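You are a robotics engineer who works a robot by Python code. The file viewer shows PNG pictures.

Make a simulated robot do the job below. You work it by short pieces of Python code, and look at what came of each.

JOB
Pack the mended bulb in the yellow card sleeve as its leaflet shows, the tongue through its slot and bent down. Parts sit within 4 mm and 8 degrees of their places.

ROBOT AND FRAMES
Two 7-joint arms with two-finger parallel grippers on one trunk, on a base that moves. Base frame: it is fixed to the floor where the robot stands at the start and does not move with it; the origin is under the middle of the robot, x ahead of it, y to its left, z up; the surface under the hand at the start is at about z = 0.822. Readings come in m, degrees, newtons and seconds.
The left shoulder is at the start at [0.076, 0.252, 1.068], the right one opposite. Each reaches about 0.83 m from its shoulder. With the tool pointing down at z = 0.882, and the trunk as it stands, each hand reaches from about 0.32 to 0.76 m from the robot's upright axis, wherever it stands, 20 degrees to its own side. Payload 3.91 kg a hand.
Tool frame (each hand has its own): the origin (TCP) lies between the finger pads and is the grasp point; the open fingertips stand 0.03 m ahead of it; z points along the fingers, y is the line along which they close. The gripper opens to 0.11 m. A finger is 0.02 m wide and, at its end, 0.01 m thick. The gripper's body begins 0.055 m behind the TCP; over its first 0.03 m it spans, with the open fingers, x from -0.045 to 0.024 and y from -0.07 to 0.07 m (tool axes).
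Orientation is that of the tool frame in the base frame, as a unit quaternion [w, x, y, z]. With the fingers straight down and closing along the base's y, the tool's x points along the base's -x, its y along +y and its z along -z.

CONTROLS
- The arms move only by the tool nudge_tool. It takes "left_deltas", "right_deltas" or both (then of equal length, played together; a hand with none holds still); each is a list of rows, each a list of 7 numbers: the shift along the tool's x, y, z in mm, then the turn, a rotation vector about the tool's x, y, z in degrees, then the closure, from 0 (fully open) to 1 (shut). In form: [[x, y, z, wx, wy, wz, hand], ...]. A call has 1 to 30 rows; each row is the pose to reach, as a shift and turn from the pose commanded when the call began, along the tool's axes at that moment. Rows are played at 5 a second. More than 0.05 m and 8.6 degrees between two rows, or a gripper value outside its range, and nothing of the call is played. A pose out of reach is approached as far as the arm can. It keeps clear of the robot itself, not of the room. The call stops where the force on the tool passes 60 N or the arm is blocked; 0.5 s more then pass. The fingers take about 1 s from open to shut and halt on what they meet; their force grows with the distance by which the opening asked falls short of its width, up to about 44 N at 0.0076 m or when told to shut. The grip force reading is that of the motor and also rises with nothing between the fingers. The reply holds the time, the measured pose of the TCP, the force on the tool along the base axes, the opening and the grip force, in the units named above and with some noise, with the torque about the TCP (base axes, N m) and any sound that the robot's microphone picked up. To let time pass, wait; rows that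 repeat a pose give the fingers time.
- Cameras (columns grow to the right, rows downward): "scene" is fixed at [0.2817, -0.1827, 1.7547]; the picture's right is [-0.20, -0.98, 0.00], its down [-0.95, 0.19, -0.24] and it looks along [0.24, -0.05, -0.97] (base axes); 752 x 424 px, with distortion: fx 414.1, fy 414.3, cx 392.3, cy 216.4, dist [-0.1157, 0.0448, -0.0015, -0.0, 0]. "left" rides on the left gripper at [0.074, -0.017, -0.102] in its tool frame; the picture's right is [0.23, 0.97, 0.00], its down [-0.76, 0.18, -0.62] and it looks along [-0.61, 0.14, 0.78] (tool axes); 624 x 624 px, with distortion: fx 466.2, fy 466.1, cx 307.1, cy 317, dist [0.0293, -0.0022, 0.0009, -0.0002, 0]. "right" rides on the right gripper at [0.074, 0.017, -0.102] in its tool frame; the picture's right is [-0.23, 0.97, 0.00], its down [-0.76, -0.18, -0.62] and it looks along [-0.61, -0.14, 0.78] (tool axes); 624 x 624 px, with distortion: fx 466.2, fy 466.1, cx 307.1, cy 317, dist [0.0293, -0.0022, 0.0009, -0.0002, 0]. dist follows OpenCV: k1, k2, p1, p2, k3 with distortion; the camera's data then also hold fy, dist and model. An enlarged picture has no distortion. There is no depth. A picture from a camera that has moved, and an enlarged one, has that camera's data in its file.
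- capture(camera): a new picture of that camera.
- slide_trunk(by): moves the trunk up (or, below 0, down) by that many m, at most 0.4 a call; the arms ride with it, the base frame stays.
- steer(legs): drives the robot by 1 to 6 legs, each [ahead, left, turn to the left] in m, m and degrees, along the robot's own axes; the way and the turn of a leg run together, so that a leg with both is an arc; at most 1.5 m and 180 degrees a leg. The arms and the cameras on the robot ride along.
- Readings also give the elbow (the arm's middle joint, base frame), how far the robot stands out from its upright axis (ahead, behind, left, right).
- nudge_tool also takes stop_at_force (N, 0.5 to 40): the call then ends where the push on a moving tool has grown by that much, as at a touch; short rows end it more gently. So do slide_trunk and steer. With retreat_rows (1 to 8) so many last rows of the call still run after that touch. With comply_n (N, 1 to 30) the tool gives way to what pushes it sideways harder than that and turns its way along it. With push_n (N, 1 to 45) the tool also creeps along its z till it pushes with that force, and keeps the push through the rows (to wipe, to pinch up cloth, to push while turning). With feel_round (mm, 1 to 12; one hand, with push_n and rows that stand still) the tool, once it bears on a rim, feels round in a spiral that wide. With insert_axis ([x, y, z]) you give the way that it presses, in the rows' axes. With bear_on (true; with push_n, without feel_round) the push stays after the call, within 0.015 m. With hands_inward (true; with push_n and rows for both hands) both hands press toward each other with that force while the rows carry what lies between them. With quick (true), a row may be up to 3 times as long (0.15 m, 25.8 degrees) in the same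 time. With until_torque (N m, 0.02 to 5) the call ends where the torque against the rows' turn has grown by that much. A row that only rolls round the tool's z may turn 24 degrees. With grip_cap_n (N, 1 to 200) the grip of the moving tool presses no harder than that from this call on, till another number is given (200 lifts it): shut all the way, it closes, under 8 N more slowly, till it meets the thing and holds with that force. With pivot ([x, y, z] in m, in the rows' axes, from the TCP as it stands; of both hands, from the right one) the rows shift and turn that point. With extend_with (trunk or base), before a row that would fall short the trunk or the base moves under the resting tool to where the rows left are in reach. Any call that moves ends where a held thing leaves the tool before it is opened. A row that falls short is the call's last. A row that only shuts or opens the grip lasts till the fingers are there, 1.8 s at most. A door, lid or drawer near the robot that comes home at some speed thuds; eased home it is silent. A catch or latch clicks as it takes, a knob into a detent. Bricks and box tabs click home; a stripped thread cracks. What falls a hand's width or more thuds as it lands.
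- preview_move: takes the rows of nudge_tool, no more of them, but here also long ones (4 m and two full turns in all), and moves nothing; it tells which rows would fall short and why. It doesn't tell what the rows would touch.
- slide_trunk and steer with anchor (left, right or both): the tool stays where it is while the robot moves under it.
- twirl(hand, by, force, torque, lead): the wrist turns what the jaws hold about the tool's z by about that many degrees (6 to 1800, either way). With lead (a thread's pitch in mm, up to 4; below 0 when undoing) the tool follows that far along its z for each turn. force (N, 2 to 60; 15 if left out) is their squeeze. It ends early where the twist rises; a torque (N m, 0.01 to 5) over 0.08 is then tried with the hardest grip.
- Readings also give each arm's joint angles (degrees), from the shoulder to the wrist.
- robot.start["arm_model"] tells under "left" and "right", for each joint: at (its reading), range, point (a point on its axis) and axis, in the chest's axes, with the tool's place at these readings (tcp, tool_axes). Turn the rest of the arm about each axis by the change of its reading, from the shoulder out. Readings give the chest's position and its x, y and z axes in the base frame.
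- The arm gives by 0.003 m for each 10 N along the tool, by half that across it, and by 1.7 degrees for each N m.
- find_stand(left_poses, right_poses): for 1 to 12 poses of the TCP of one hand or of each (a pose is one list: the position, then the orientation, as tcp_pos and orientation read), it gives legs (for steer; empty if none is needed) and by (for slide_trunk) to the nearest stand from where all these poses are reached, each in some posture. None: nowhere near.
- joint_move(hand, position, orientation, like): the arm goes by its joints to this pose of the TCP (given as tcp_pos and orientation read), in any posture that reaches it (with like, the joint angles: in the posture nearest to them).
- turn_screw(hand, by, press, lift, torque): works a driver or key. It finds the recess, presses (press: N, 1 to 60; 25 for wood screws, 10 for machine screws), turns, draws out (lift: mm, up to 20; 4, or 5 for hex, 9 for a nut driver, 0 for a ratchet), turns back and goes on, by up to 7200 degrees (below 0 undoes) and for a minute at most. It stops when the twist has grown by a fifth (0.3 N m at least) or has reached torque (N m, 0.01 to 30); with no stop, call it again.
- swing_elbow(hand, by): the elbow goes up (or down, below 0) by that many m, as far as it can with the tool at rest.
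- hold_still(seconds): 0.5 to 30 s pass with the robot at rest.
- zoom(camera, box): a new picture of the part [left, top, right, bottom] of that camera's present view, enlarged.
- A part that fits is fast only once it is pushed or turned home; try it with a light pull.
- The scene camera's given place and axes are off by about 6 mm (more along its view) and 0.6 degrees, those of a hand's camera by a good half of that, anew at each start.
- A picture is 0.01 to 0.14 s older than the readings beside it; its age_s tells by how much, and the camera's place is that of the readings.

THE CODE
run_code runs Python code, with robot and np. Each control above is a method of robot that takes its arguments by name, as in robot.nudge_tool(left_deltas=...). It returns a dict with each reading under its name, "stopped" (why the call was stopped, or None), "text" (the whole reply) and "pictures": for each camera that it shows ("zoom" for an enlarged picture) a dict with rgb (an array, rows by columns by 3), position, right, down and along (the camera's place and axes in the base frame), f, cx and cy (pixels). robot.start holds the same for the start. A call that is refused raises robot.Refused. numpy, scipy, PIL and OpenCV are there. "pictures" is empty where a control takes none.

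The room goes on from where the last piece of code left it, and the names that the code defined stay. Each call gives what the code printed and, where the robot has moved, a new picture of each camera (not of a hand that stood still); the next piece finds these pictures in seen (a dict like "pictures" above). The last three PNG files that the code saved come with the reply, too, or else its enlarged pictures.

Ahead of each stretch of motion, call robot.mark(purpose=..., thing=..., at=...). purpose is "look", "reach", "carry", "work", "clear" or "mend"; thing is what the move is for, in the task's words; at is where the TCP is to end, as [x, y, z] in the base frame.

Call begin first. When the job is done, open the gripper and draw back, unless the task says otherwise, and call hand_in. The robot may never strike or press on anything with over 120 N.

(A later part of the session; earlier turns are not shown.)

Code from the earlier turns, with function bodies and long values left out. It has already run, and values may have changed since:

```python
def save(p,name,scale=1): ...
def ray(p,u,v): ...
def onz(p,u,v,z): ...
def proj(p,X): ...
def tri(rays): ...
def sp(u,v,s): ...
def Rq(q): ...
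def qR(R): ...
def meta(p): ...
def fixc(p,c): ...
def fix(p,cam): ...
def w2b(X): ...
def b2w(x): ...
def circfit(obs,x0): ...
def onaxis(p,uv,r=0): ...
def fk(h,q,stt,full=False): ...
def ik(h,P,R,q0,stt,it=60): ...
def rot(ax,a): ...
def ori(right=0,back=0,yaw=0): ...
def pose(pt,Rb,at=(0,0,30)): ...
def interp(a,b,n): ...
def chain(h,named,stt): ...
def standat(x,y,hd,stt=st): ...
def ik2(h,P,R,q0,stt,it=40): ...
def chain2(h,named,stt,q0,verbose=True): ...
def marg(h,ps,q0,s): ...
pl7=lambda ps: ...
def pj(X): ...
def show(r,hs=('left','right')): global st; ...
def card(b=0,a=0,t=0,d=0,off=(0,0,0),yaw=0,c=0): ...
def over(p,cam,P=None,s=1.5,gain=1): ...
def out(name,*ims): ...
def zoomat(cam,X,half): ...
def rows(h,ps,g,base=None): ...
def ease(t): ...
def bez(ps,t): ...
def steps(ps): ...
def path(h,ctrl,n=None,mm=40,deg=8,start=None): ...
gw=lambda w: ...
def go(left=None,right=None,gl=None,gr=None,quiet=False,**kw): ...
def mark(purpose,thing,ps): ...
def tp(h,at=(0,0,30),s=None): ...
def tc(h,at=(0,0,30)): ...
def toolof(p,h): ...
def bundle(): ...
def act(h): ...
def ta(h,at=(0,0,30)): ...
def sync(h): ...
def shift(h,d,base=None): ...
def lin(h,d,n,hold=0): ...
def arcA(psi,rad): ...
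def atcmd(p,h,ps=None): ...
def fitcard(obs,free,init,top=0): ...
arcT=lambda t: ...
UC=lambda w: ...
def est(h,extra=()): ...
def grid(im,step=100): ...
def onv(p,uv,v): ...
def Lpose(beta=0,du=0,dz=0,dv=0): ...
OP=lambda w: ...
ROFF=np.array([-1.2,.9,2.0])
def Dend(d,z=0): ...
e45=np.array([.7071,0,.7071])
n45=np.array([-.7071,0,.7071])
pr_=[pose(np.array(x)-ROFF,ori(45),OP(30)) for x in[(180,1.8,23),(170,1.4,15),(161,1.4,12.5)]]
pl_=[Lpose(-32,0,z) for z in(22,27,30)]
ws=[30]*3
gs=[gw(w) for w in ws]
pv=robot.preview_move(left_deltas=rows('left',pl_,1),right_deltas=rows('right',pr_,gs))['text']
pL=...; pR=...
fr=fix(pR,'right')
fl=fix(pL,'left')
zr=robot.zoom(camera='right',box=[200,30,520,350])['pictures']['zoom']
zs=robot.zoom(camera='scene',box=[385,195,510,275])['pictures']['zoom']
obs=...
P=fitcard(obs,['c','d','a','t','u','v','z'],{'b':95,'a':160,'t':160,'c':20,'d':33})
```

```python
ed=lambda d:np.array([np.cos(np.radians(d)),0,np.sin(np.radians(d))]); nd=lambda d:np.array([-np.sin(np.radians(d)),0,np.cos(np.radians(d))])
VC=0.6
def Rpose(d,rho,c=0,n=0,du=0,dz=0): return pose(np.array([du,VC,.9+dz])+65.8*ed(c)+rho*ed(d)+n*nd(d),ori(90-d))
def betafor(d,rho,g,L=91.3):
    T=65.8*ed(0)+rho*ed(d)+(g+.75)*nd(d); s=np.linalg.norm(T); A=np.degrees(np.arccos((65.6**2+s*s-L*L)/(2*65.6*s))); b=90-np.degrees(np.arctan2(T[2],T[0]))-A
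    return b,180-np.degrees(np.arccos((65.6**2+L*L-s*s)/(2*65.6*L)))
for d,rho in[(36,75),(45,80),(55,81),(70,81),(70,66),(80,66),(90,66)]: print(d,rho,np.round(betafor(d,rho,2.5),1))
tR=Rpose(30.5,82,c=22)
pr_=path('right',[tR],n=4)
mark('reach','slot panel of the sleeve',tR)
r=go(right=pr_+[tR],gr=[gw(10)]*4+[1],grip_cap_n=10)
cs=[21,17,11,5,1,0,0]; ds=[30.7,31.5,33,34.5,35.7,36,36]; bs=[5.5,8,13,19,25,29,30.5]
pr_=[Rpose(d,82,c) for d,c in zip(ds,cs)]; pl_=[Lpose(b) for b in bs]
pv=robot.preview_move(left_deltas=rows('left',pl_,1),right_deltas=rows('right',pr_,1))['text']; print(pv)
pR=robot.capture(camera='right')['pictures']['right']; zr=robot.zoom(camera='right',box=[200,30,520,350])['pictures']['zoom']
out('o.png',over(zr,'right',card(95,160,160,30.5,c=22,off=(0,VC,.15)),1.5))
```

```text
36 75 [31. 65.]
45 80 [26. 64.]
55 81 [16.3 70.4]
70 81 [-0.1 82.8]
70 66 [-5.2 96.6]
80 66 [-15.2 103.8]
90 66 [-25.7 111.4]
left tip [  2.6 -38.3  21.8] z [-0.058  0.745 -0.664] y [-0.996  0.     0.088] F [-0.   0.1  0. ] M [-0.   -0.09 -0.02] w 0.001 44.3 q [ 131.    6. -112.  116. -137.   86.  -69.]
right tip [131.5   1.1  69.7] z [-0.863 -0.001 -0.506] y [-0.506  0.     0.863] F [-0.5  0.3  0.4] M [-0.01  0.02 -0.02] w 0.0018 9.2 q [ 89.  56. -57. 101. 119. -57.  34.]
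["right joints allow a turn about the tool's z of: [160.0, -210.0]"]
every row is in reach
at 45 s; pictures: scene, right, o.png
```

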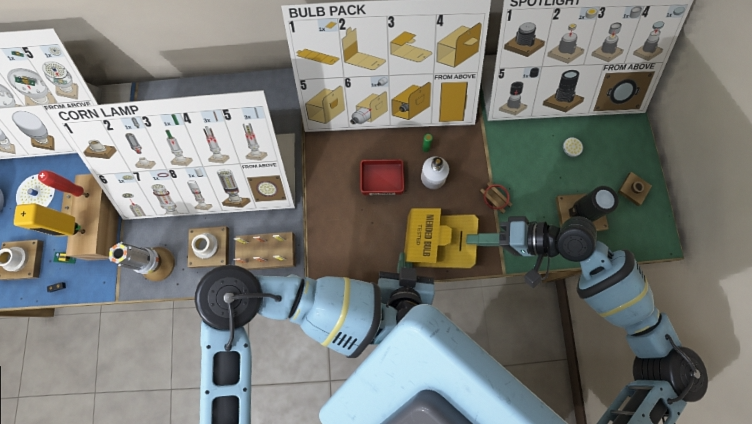

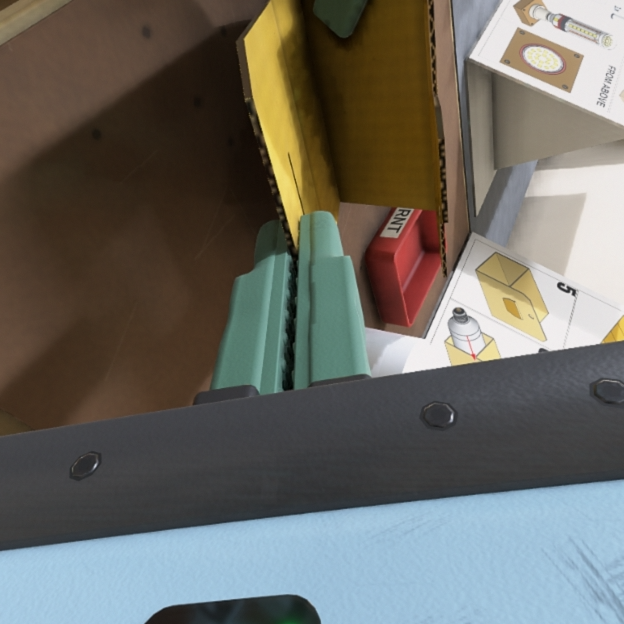

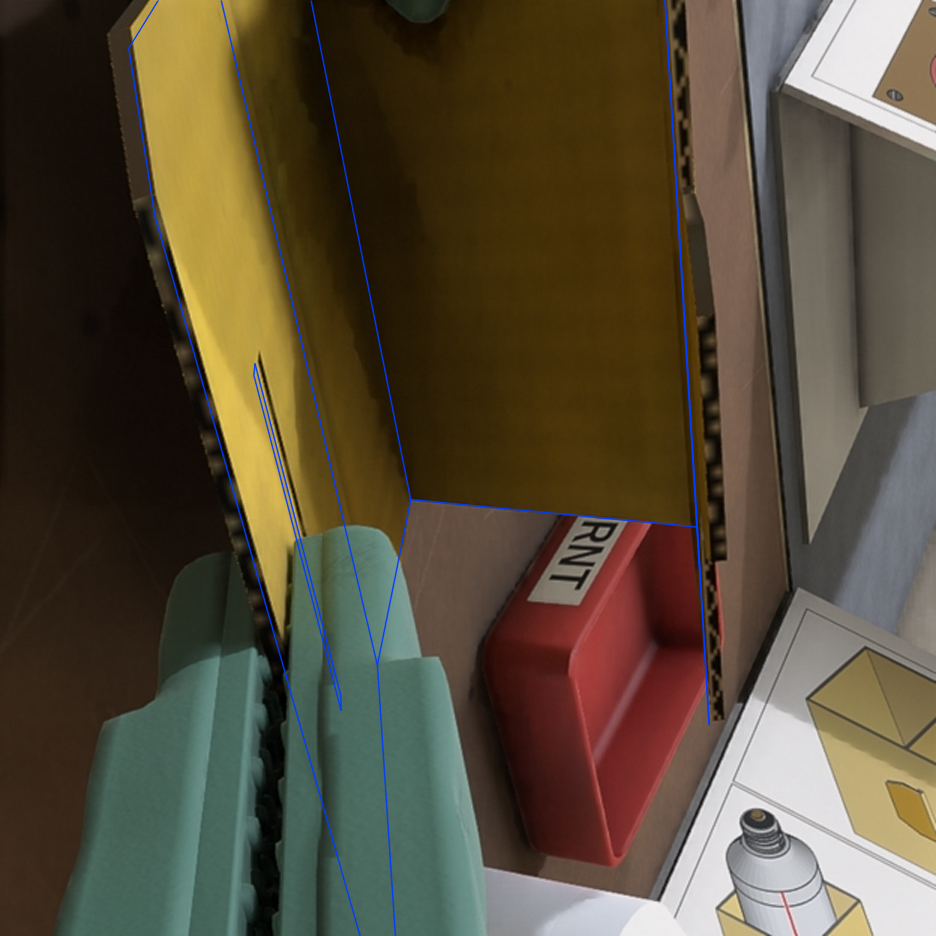

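```python
mark('work','bring the tongue to its slot',pr_[-1])
r=go(left=pl_,right=pr_,gl=1,gr=1)
P=card(120.5,184.5,184.5,36,off=(0,VC,.15))
zr=robot.zoom(camera='right',box=[230,90,390,250])['pictures']['zoom']; pL=robot.capture(camera='left')['pictures']['left']
zs=robot.zoom(camera='scene',box=[385,195,510,275])['pictures']['zoom']
out('o.png',over(zr,'right',P,1,1.3),over(pL,'left',P,1));out('s.png',over(zs,'scene',None,1.5,1.2))
```

```text
left tip [ 10.5 -38.8  20. ] z [-0.337  0.748 -0.572] y [-0.86   0.002  0.51 ] F [ 0.8 -1.  -1.5] M [-0.1  -0.06  0.  ] w 0.001 43.8 q [ 134.   -9. -117.  105. -127.   98.  -83.]
right tip [131.4   2.5  49.2] z [-0.811  0.002 -0.584] y [-0.584 -0.     0.811] F [-0.9  0.  -0.6] M [ 0.02  0.14 -0.01] w 0.0022 10.2 q [ 90.  56. -60. 102. 114. -58.  38.]
["left joints allow a turn about the tool's z of: [20.0, -270.0]", "right joints allow a turn about the tool's z of: [140.0, -210.0]"]
at 47 s; pictures: scene, right, left, o.png, s.png
```

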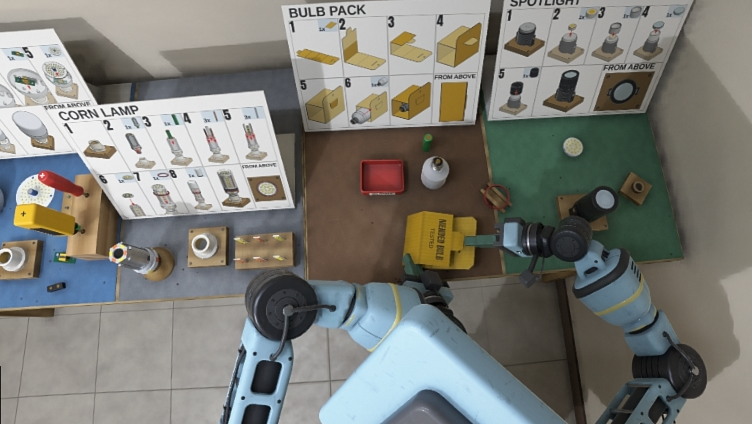

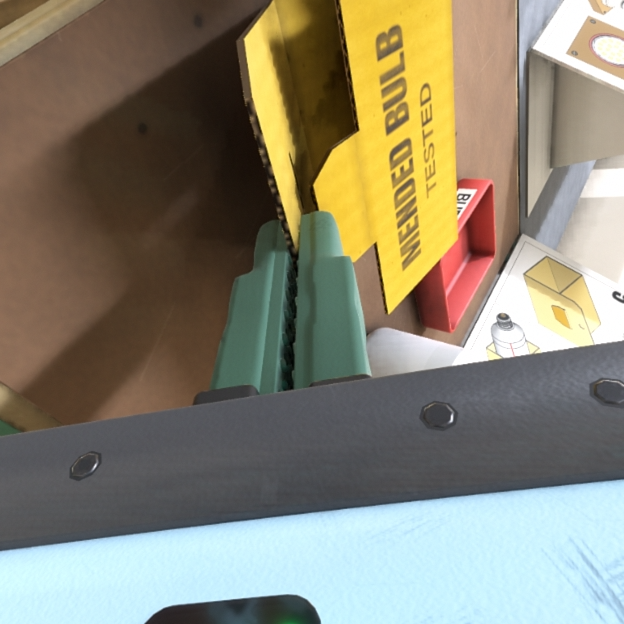

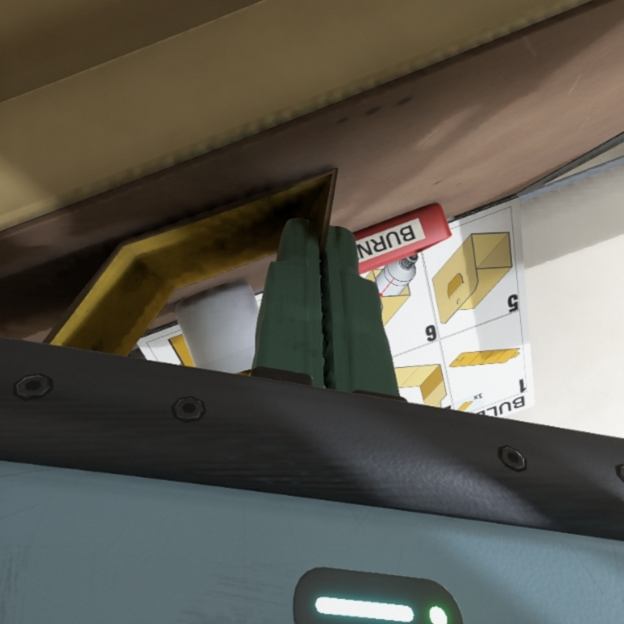

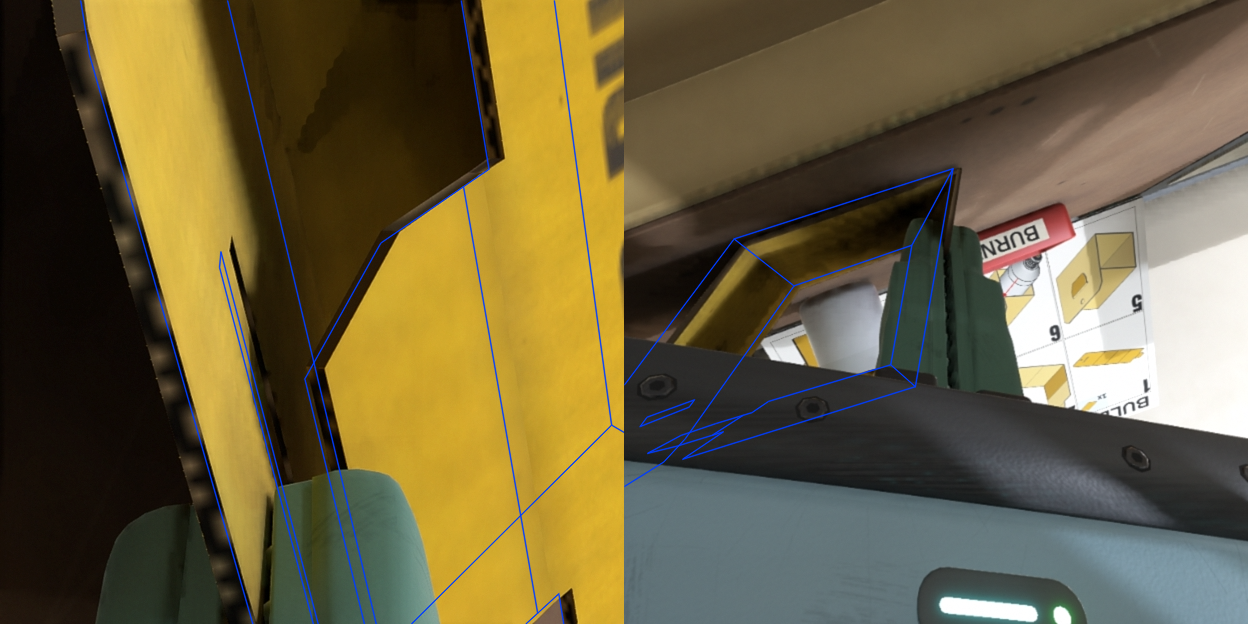

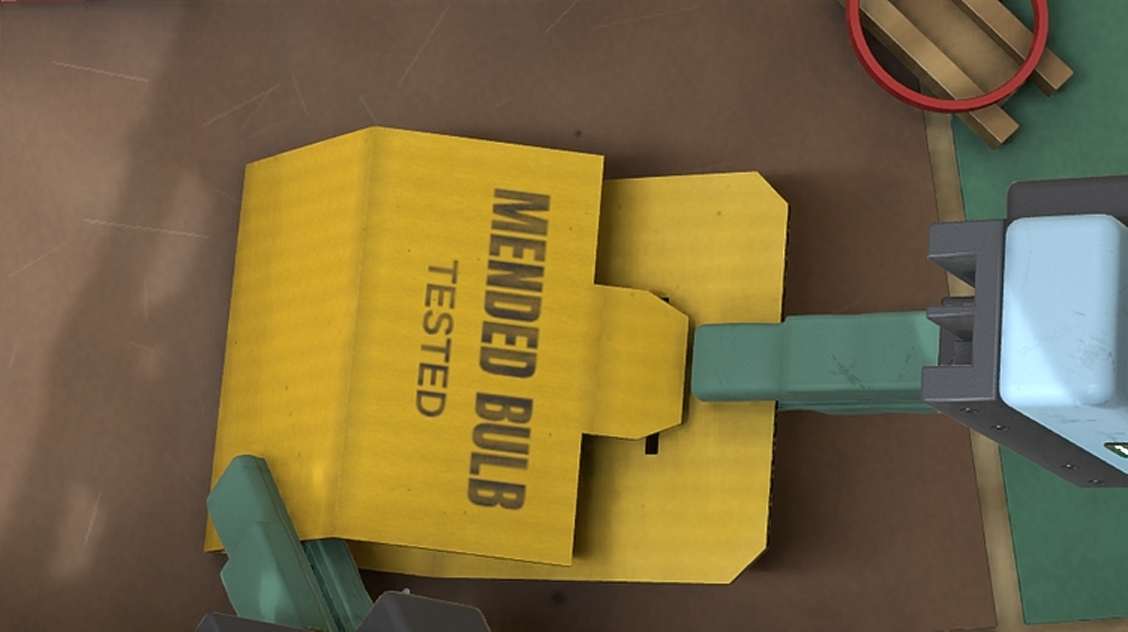

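```python
seq=[(37,75.5),(41,77.5),(46,80),(53,81),(60,81),(66,81),(69,81),(70,81)]
bs=[betafor(d,rho,.8)[0] for d,rho in seq]; print(np.round(bs,1))
pr_=[Rpose(d,82) for d,_ in seq]; pl_=[Lpose(b) for b in bs]
pv=robot.preview_move(left_deltas=rows('left',pl_,1),right_deltas=rows('right',pr_,1))['text']; print(pv)
def looks(P):
    global zr,pL,zs,pR
    zr=robot.zoom(camera='right',box=[230,90,390,250])['pictures']['zoom']; pL=robot.capture(camera='left')['pictures']['left']; pR=robot.capture(camera='right')['pictures']['right']
    zs=robot.zoom(camera='scene',box=[375,195,500,275])['pictures']['zoom']
    out('o.png',over(zr,'right',None,1,1.3),over(zr,'right',P,1,1.3));out('s.png',over(zs,'scene',None,1.5,1.2))
if pv.startswith('every'):
    mark('work','bring the tongue to its slot',pr_[-1])
    r=go(left=pl_,right=pr_,gl=1,gr=1)
    b,c1=betafor(70,81,.8); looks(card(90+b,90+b+c1,90+b+c1,70,off=(0,VC,.15)))
```

```text
[31.6 29.3 26.2 19.7 12.2  5.7  2.4  1.2]
every row is in reach
left tip [  1.4 -38.6  21.5] z [-0.014  0.745 -0.667] y [-1.     0.004  0.025] F [-1.8 -2.2 -1. ] M [ 0.13 -0.11 -0.06] w 0.001 43.7 q [ 131.    8. -112.  118. -139.   84.  -68.]
right tip [95.2  0.8 79.4] z [-0.343  0.002 -0.939] y [-0.939  0.004  0.343] F [2.8 3.  1.2] M [-0.08  0.04 -0.01] w 0.002 9.3 q [115.  39. -74.  99.  94. -84.  67.]
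["left joints allow a turn about the tool's z of: [130.0, -270.0]", "right joints allow a turn about the tool's z of: [100.0, -230.0]"]
at 49 s; pictures: scene, right, left, o.png, s.png
```

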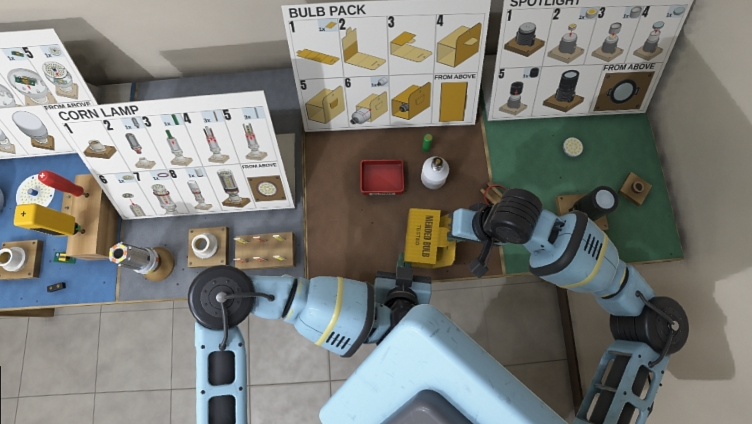

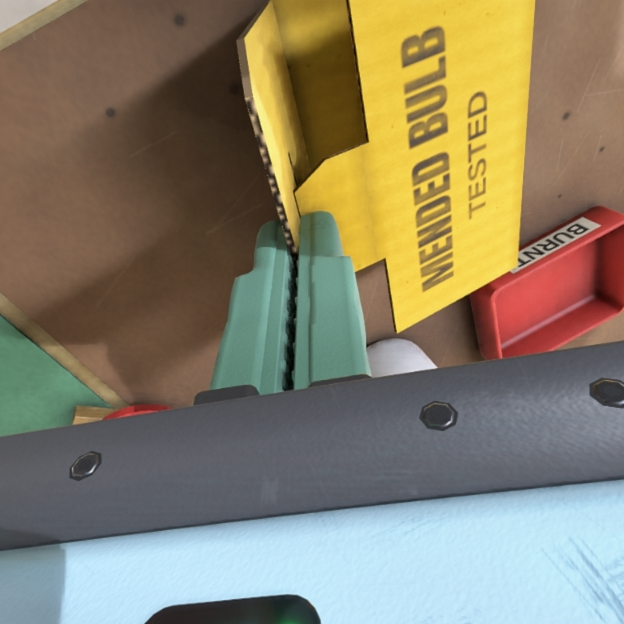

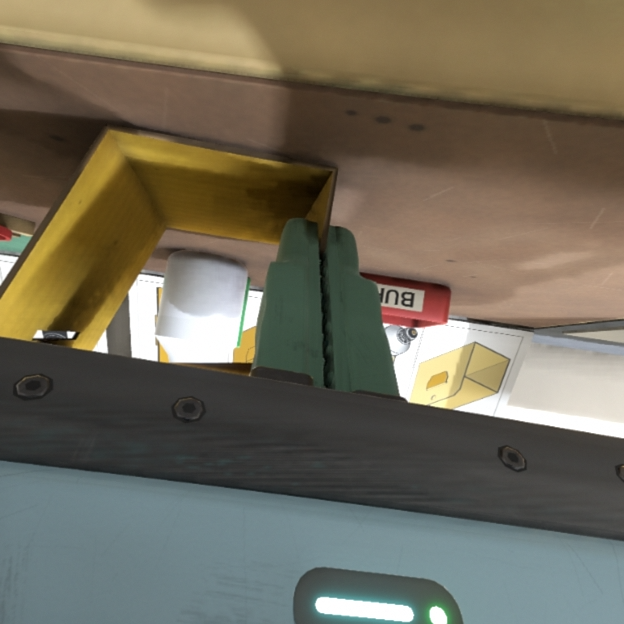

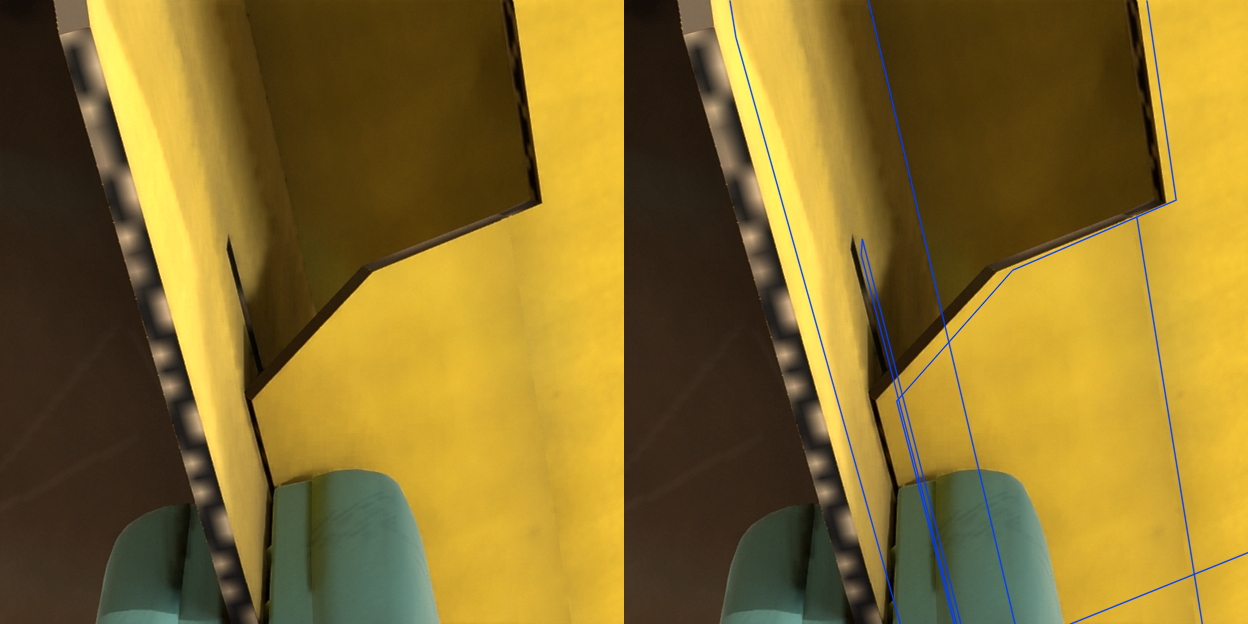

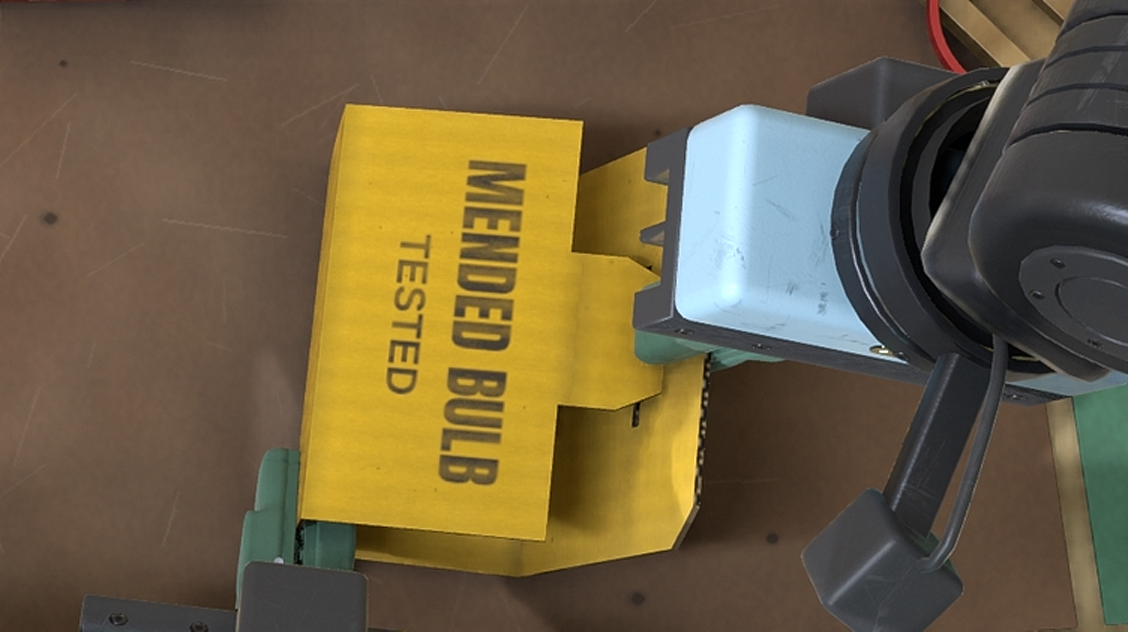

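```python
def totool(p,h,uv,x=None,y=None):
    q=fix(atcmd(p,h,(np.zeros(3),np.eye(3))),h); o,d=ray(q,*uv); o=o*1000
    return o+d*((x-o[0])/d[0] if x is not None else (y-o[1])/d[1])
print('D2n before',totool(zr,'right',(74,31),x=47.6))
rs_=[80,76.5,72.5,68.5,65.5,64]; rt=[80,77.5,74,70,67,65.8]
bs=[betafor(70,x,1.6)[0] for x in rt]; print(np.round(bs,1))
mark('work','bring the tongue to its slot',Rpose(70,64))
r=go(left=[Lpose(b) for b in bs],right=[Rpose(70,x) for x in rs_],gl=1,gr=1) if False else None
r=go(right=[Rpose(70,80)],gr=1,grip_cap_n=6)
r=go(left=[Lpose(b) for b in bs[1:]],right=[Rpose(70,x) for x in rs_[1:]],gl=1,gr=1)
b,c1=betafor(70,65.8,1.6); looks(card(90+b,90+b+c1,90+b+c1,70,off=(0,VC,.15)))
zl=robot.zoom(camera='left',box=[0,250,130,380])['pictures']['zoom']; out('l.png',over(zl,'left',None,1,1.3))
```

```text
D2n before [47.6    -1.7803 18.5491]
[ 0.2 -0.7 -2.  -3.3 -4.2 -4.5]
left tip [  1.2 -38.6  21.5] z [-0.014  0.746 -0.666] y [-1.     0.001  0.022] F [-3.2 -2.6 -0.4] M [ 0.11 -0.1  -0.07] w 0.001 44.2 q [ 130.    8. -112.  118. -139.   84.  -67.]
right tip [94.7  1.3 76.9] z [-0.337  0.002 -0.941] y [-0.941  0.     0.337] F [4.5 3.6 1.7] M [-0.    0.01 -0.05] w 0.0017 5.0 q [115.  39. -74.  99.  94. -84.  67.]
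["right joints allow a turn about the tool's z of: [100.0, -230.0]"]
left tip [ -0.9 -39.3  21.7] z [ 0.046  0.746 -0.665] y [-0.997 -0.002 -0.071] F [-2.1 -1.7 -0.4] M [-0.11  0.09  0.06] w 0.001 44.0 q [ 129.   12. -111.  120. -142.   81.  -65.]
right tip [89.8  3.  66.9] z [-0.34   0.003 -0.941] y [-0.941 -0.002  0.34 ] F [3.2 0.3 8.9] M [-0.02 -0.04 -0.06] w 0.0019 3.8 q [114.  38. -74.  99.  93. -83.  67.]
["left joints allow a turn about the tool's z of: [130.0, -270.0]", "right joints allow a turn about the tool's z of: [100.0, -230.0]"]
at 51 s; pictures: scene, right, left, o.png, s.png, l.png
```

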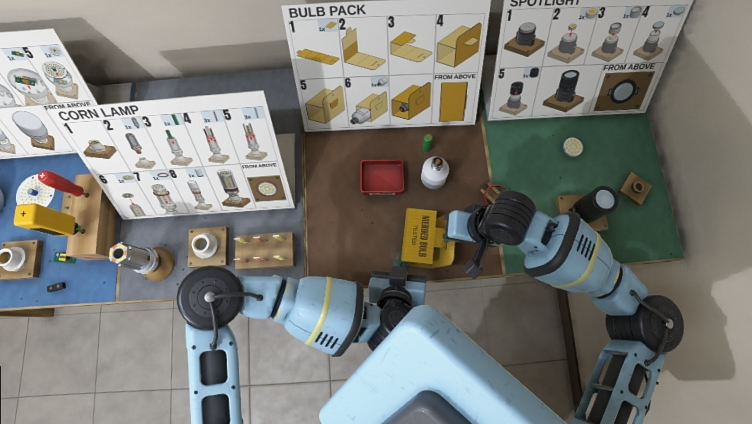

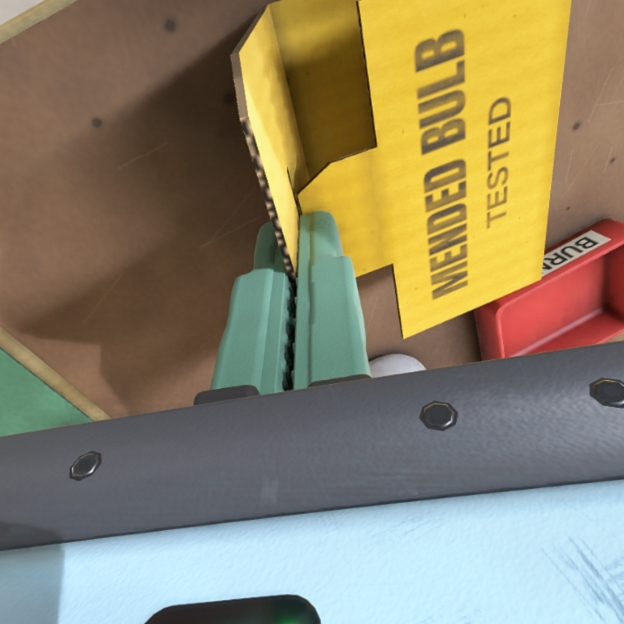

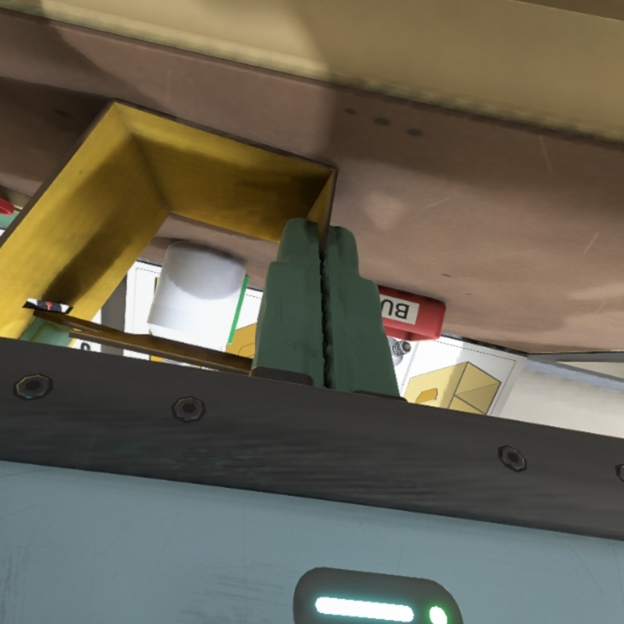

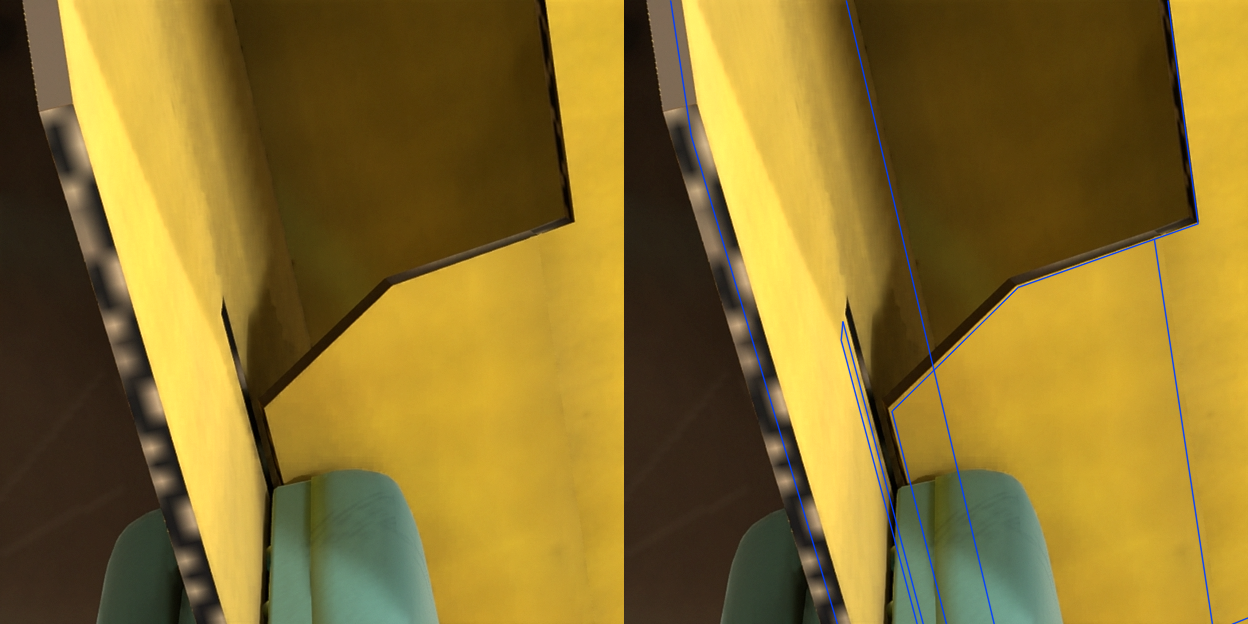

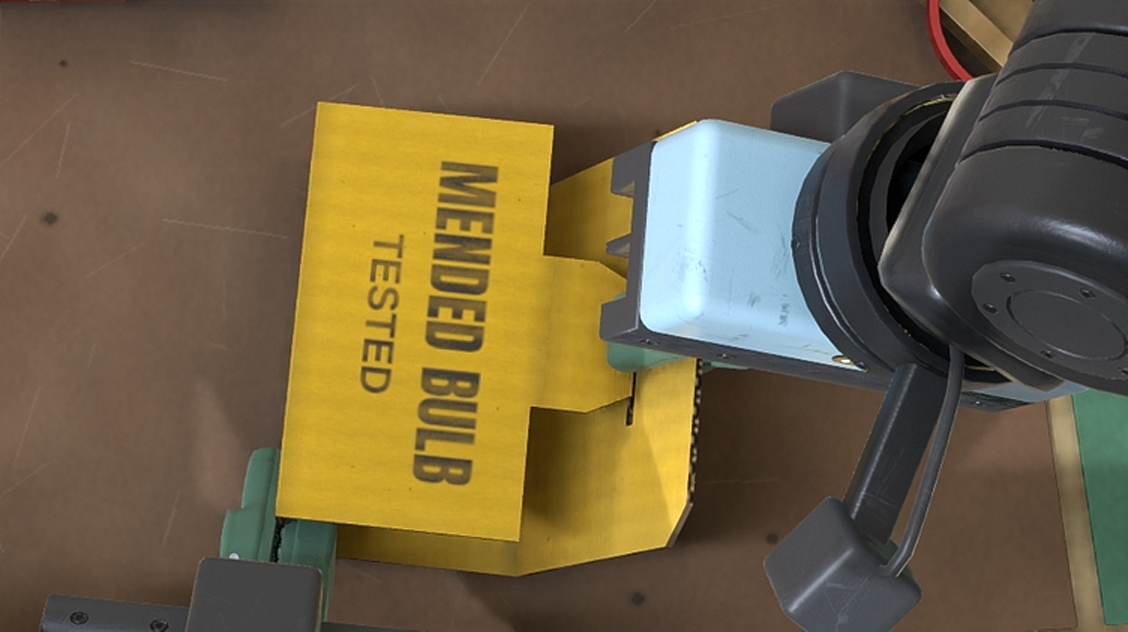

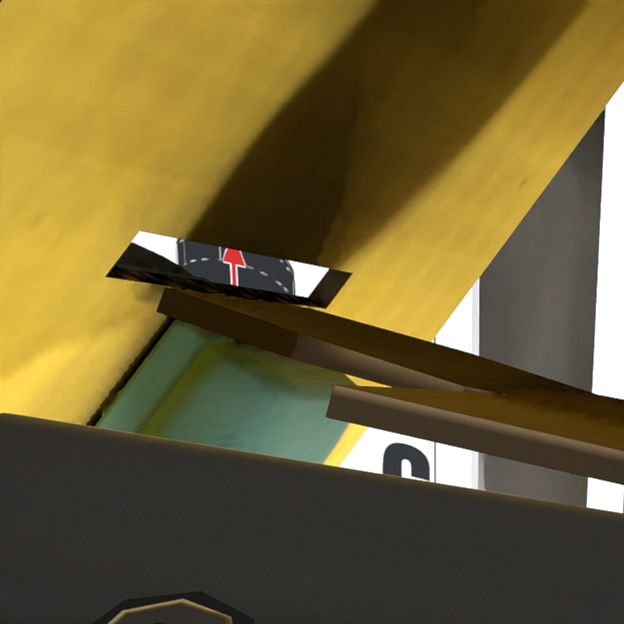

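```python
r=go(left=[Lpose(-4.9),Lpose(-5.1)],right=[Rpose(70,62.2),Rpose(70,60.9)],gl=1,gr=1)
zl=robot.zoom(camera='left',box=[0,250,130,380])['pictures']['zoom']; zr=robot.zoom(camera='right',box=[230,90,390,250])['pictures']['zoom']
out('l.png',over(zl,'left',None,1,1.3),over(zr,'right',None,1,1.3))
```

```text
left tip [ -1.3 -39.   21.8] z [ 0.052  0.745 -0.665] y [-0.997 -0.004 -0.082] F [-0.4  0.2 -0.8] M [-0.02  0.08  0.04] w 0.001 44.4 q [ 129.   12. -111.  120. -142.   81.  -64.]
right tip [88.3  1.5 61.1] z [-0.345  0.    -0.939] y [-0.939 -0.001  0.345] F [1.5 1.2 5.4] M [-0.05  0.07 -0.01] w 0.0019 4.3 q [113.  38. -74.  99.  93. -83.  66.]
["left joints allow a turn about the tool's z of: [130.0, -270.0]", "right joints allow a turn about the tool's z of: [100.0, -230.0]"]
at 52 s; pictures: scene, right, l.png
```

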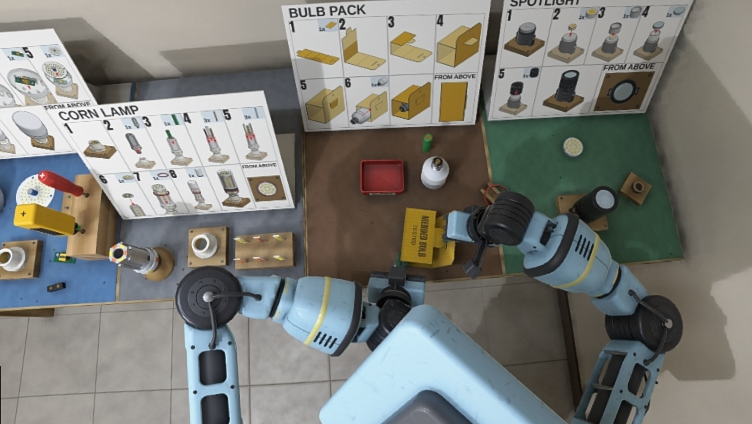

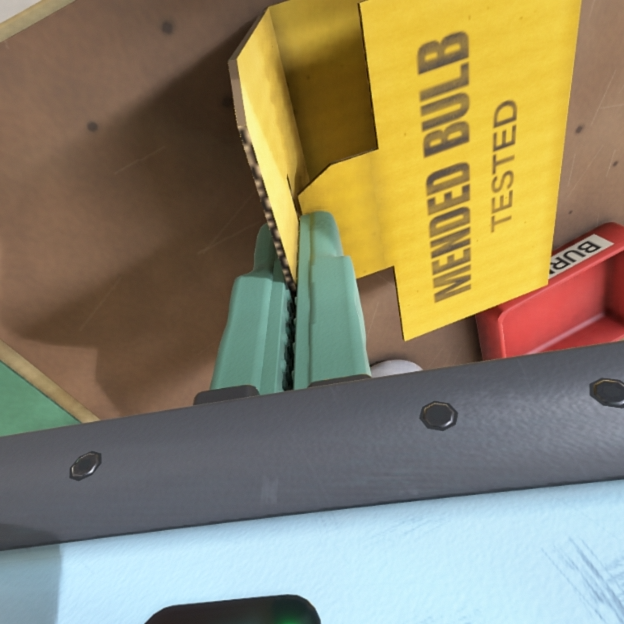

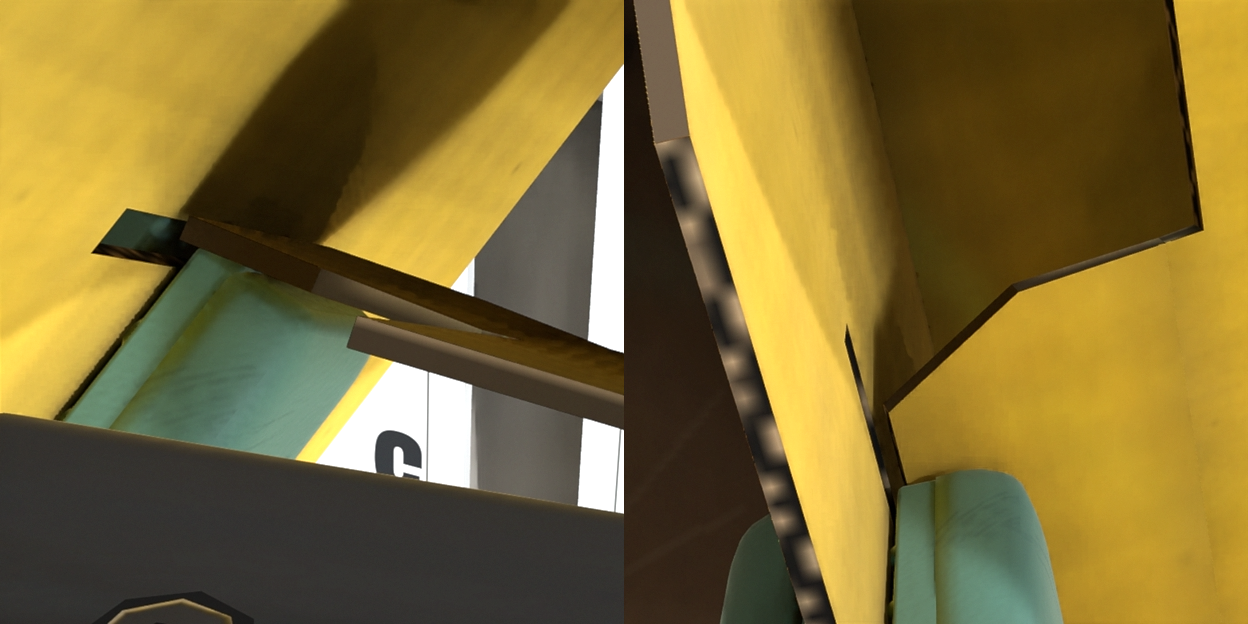

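```python
def both(c3,phi,rho,brel): return Lpose(brel+phi,65.8*(1-np.cos(np.radians(phi))),65.8*np.sin(np.radians(phi))),Rpose(c3-phi,rho)
seq=[(71,1,63),(76,5,64),(85,11,64.3),(96,19,64.3),(106,26,64.3),(111,29,64.3),(111,29,64.3),(105,25,64.3),(94,18,64.3),(81,10,64.3),(71,3,64.5),(66,0,65),(65,0,65.5)]
prs=[both(c3,phi,rho,betafor(c3,64.2,2.2)[0]) for c3,phi,rho in seq]; print([np.round(betafor(c3,64.2,2.2),0).tolist() for c3,_,_ in seq])
pl_=[p[0] for p in prs]; pr_=[p[1] for p in prs]
pv=robot.preview_move(left_deltas=rows('left',pl_,1),right_deltas=rows('right',pr_,1))['text']; print(pv)
def lookL(box=[0,250,130,380]):
    global zl,zr
    zl=robot.zoom(camera='left',box=box)['pictures']['zoom']; zr=robot.zoom(camera='right',box=[230,90,390,250])['pictures']['zoom']
    out('l.png',over(zl,'left',None,1,1.3),over(zr,'right',None,1,1.3))
if pv.startswith('every'):
    mark('work','crease the slot panel of the sleeve',pr_[-1])
    r=go(left=pl_,right=pr_,gl=1,gr=1); lookL()
```

```text
[[-6.0, 99.0], [-11.0, 102.0], [-20.0, 109.0], [-32.0, 117.0], [-43.0, 125.0], [-49.0, 129.0], [-49.0, 129.0], [-42.0, 124.0], [-30.0, 115.0], [-16.0, 106.0], [-6.0, 99.0], [-2.0, 95.0], [-1.0, 95.0]]
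every row is in reach
left tip [ -0.6 -39.2  21.9] z [ 0.002  0.747 -0.664] y [-1.    -0.002 -0.006] F [-1.4  0.5  1.9] M [-0.07  0.02  0.02] w 0.001 43.9 q [ 130.   10. -111.  118. -140.   83.  -67.]
right tip [93.6  0.5 62.2] z [-0.423 -0.003 -0.906] y [-0.906 -0.     0.423] F [ 0.   0.3 -0.2] M [ 0.04 -0.04  0.01] w 0.002 4.5 q [110.  41. -72. 101.  94. -79.  64.]
["left joints allow a turn about the tool's z of: [130.0, -270.0]", "right joints allow a turn about the tool's z of: [110.0, -230.0]"]
at 55 s; pictures: scene, right, left, l.png
```

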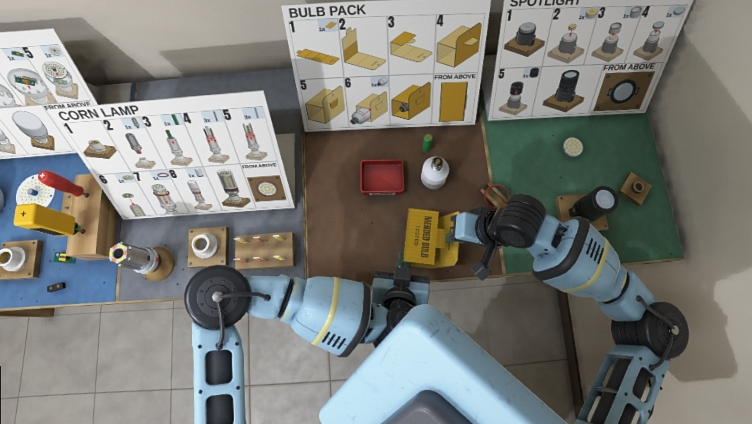

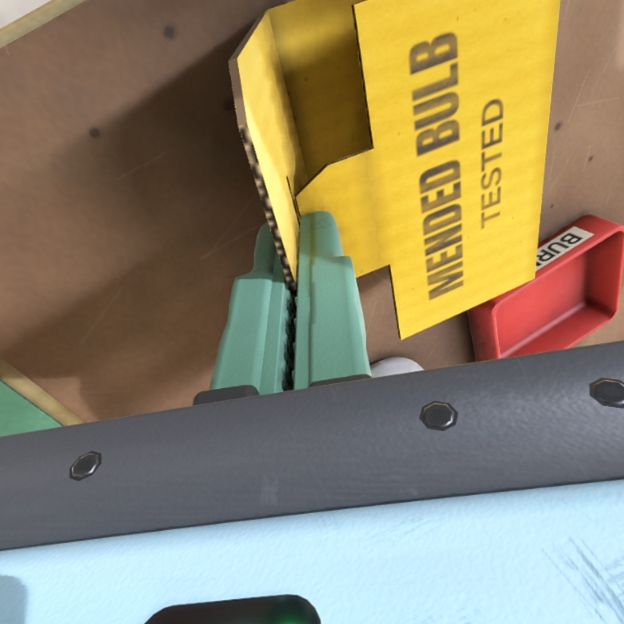

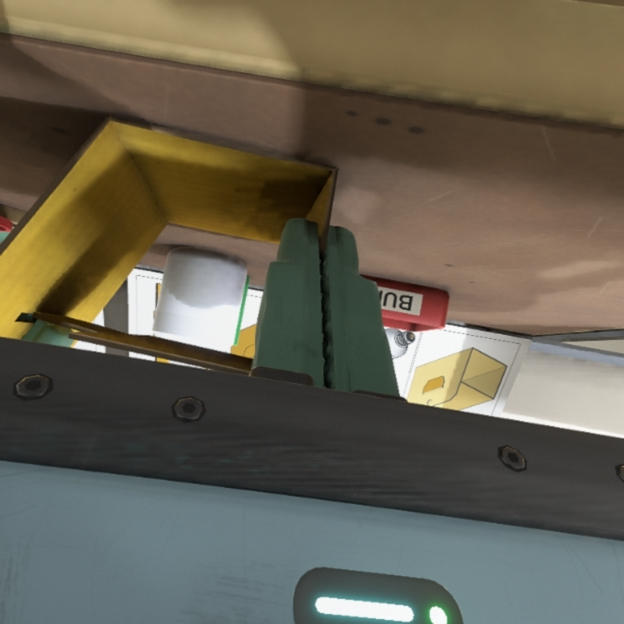

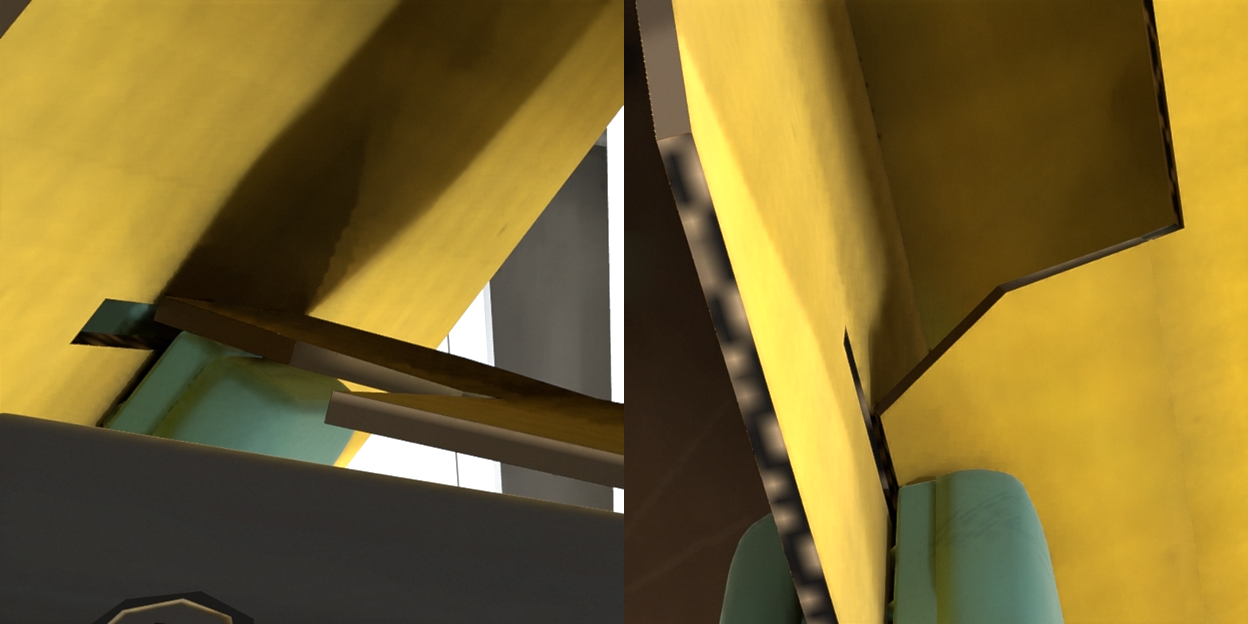

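```python
mark('work','bring the tongue to its slot',Rpose(65,65.5,n=1))
r=go(right=[Rpose(65,65.5,n=1.0)],gr=gw(5.2)); lookL(); print(r['clock'])
```

```text
left tip [ -0.5 -39.2  21.8] z [ 0.004  0.746 -0.666] y [-1.    -0.001 -0.008] F [-0.7  0.2  1.9] M [-0.03  0.02 -0.01] w 0.001 43.7 q [ 130.   10. -111.  118. -140.   83.  -67.]
right tip [90.9  0.3 61.6] z [-0.423 -0.003 -0.906] y [-0.906 -0.002  0.423] F [ 0.6 -0.1 -0.3] M [ 0.02 -0.02  0.04] w 0.006 0.4 q [111.  41. -72. 100.  94. -79.  64.]
["right joints allow a turn about the tool's z of: [110.0, -230.0]"]
55.5
at 56 s; pictures: scene, right, l.png
```

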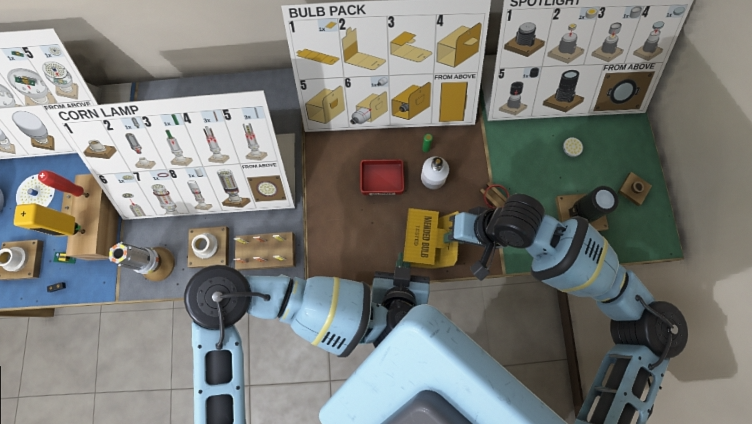

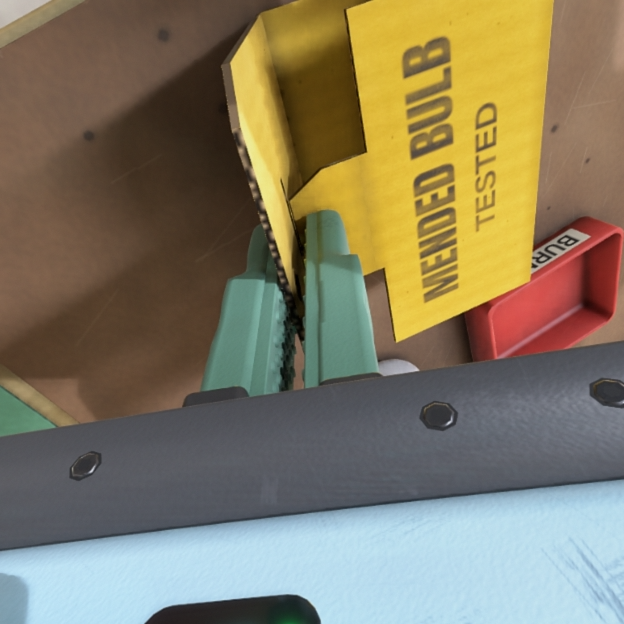

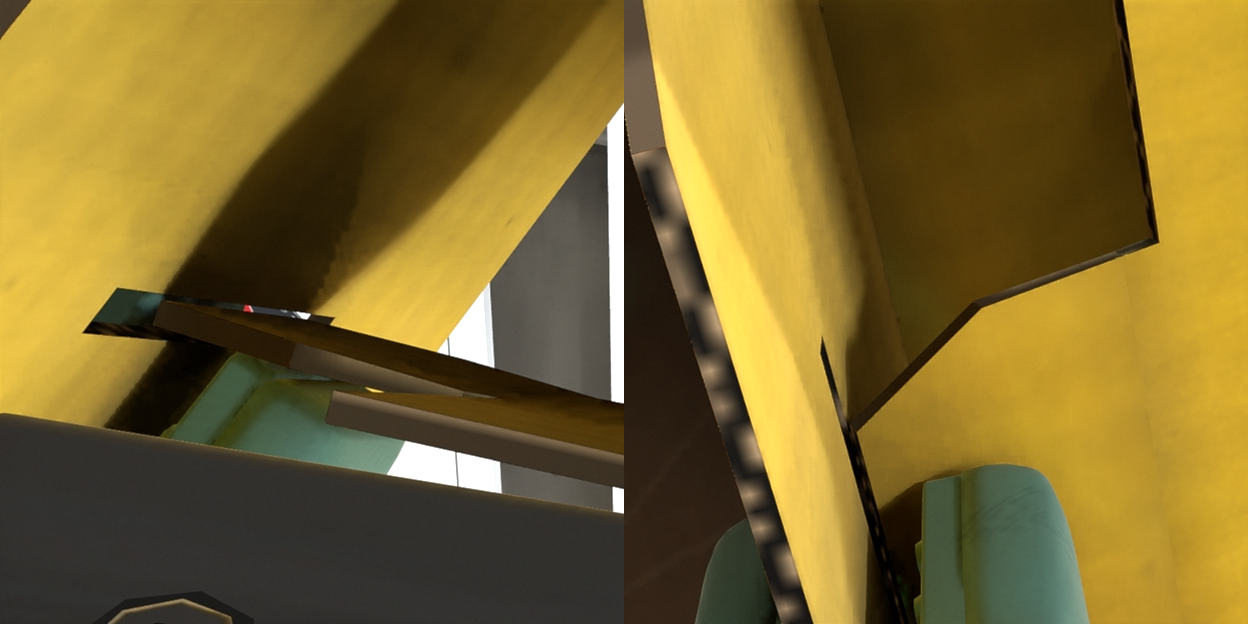

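```python
DT=tc('right',(0,-3,30-36)); b0=betafor(65,64.2,2.2)[0]; print(DT,b0)
def Rtop(pt,lean,w,dep): return pose(pt,ori(lean),(0,-w/2,30-dep))
pl_=[Lpose(b0+x) for x in(1.0,1.8,2.8,3.4)]
pr_=[Rtop(DT,25-t,6,36-u) for t,u in[(0,0),(2,1.2),(5,2.6),(6.5,3.2)]]
mark('work','push the tongue through its slot',pl_[-1])
r=go(left=pl_,right=pr_,gl=1); lookL([0,260,130,390])
```

```text
[110.5084   0.6     92.045 ] -0.7278041649991707
left tip [  1.5 -38.3  21.9] z [-0.034  0.746 -0.665] y [-0.999 -0.001  0.05 ] F [0.3 0.9 2.4] M [-0.01 -0.04  0.06] w 0.001 43.9 q [ 130.    8. -112.  117. -138.   85.  -68.]
right tip [95.9  0.3 63.1] z [-0.319 -0.007 -0.948] y [-0.948  0.001  0.319] F [0.  0.6 0.1] M [-0.01  0.01  0.01] w 0.006 0.4 q [113.  38. -74.  99.  93. -84.  66.]
["left joints allow a turn about the tool's z of: [120.0, -270.0]", "right joints allow a turn about the tool's z of: [100.0, -230.0]"]
at 57 s; pictures: scene, right, left, l.png
```

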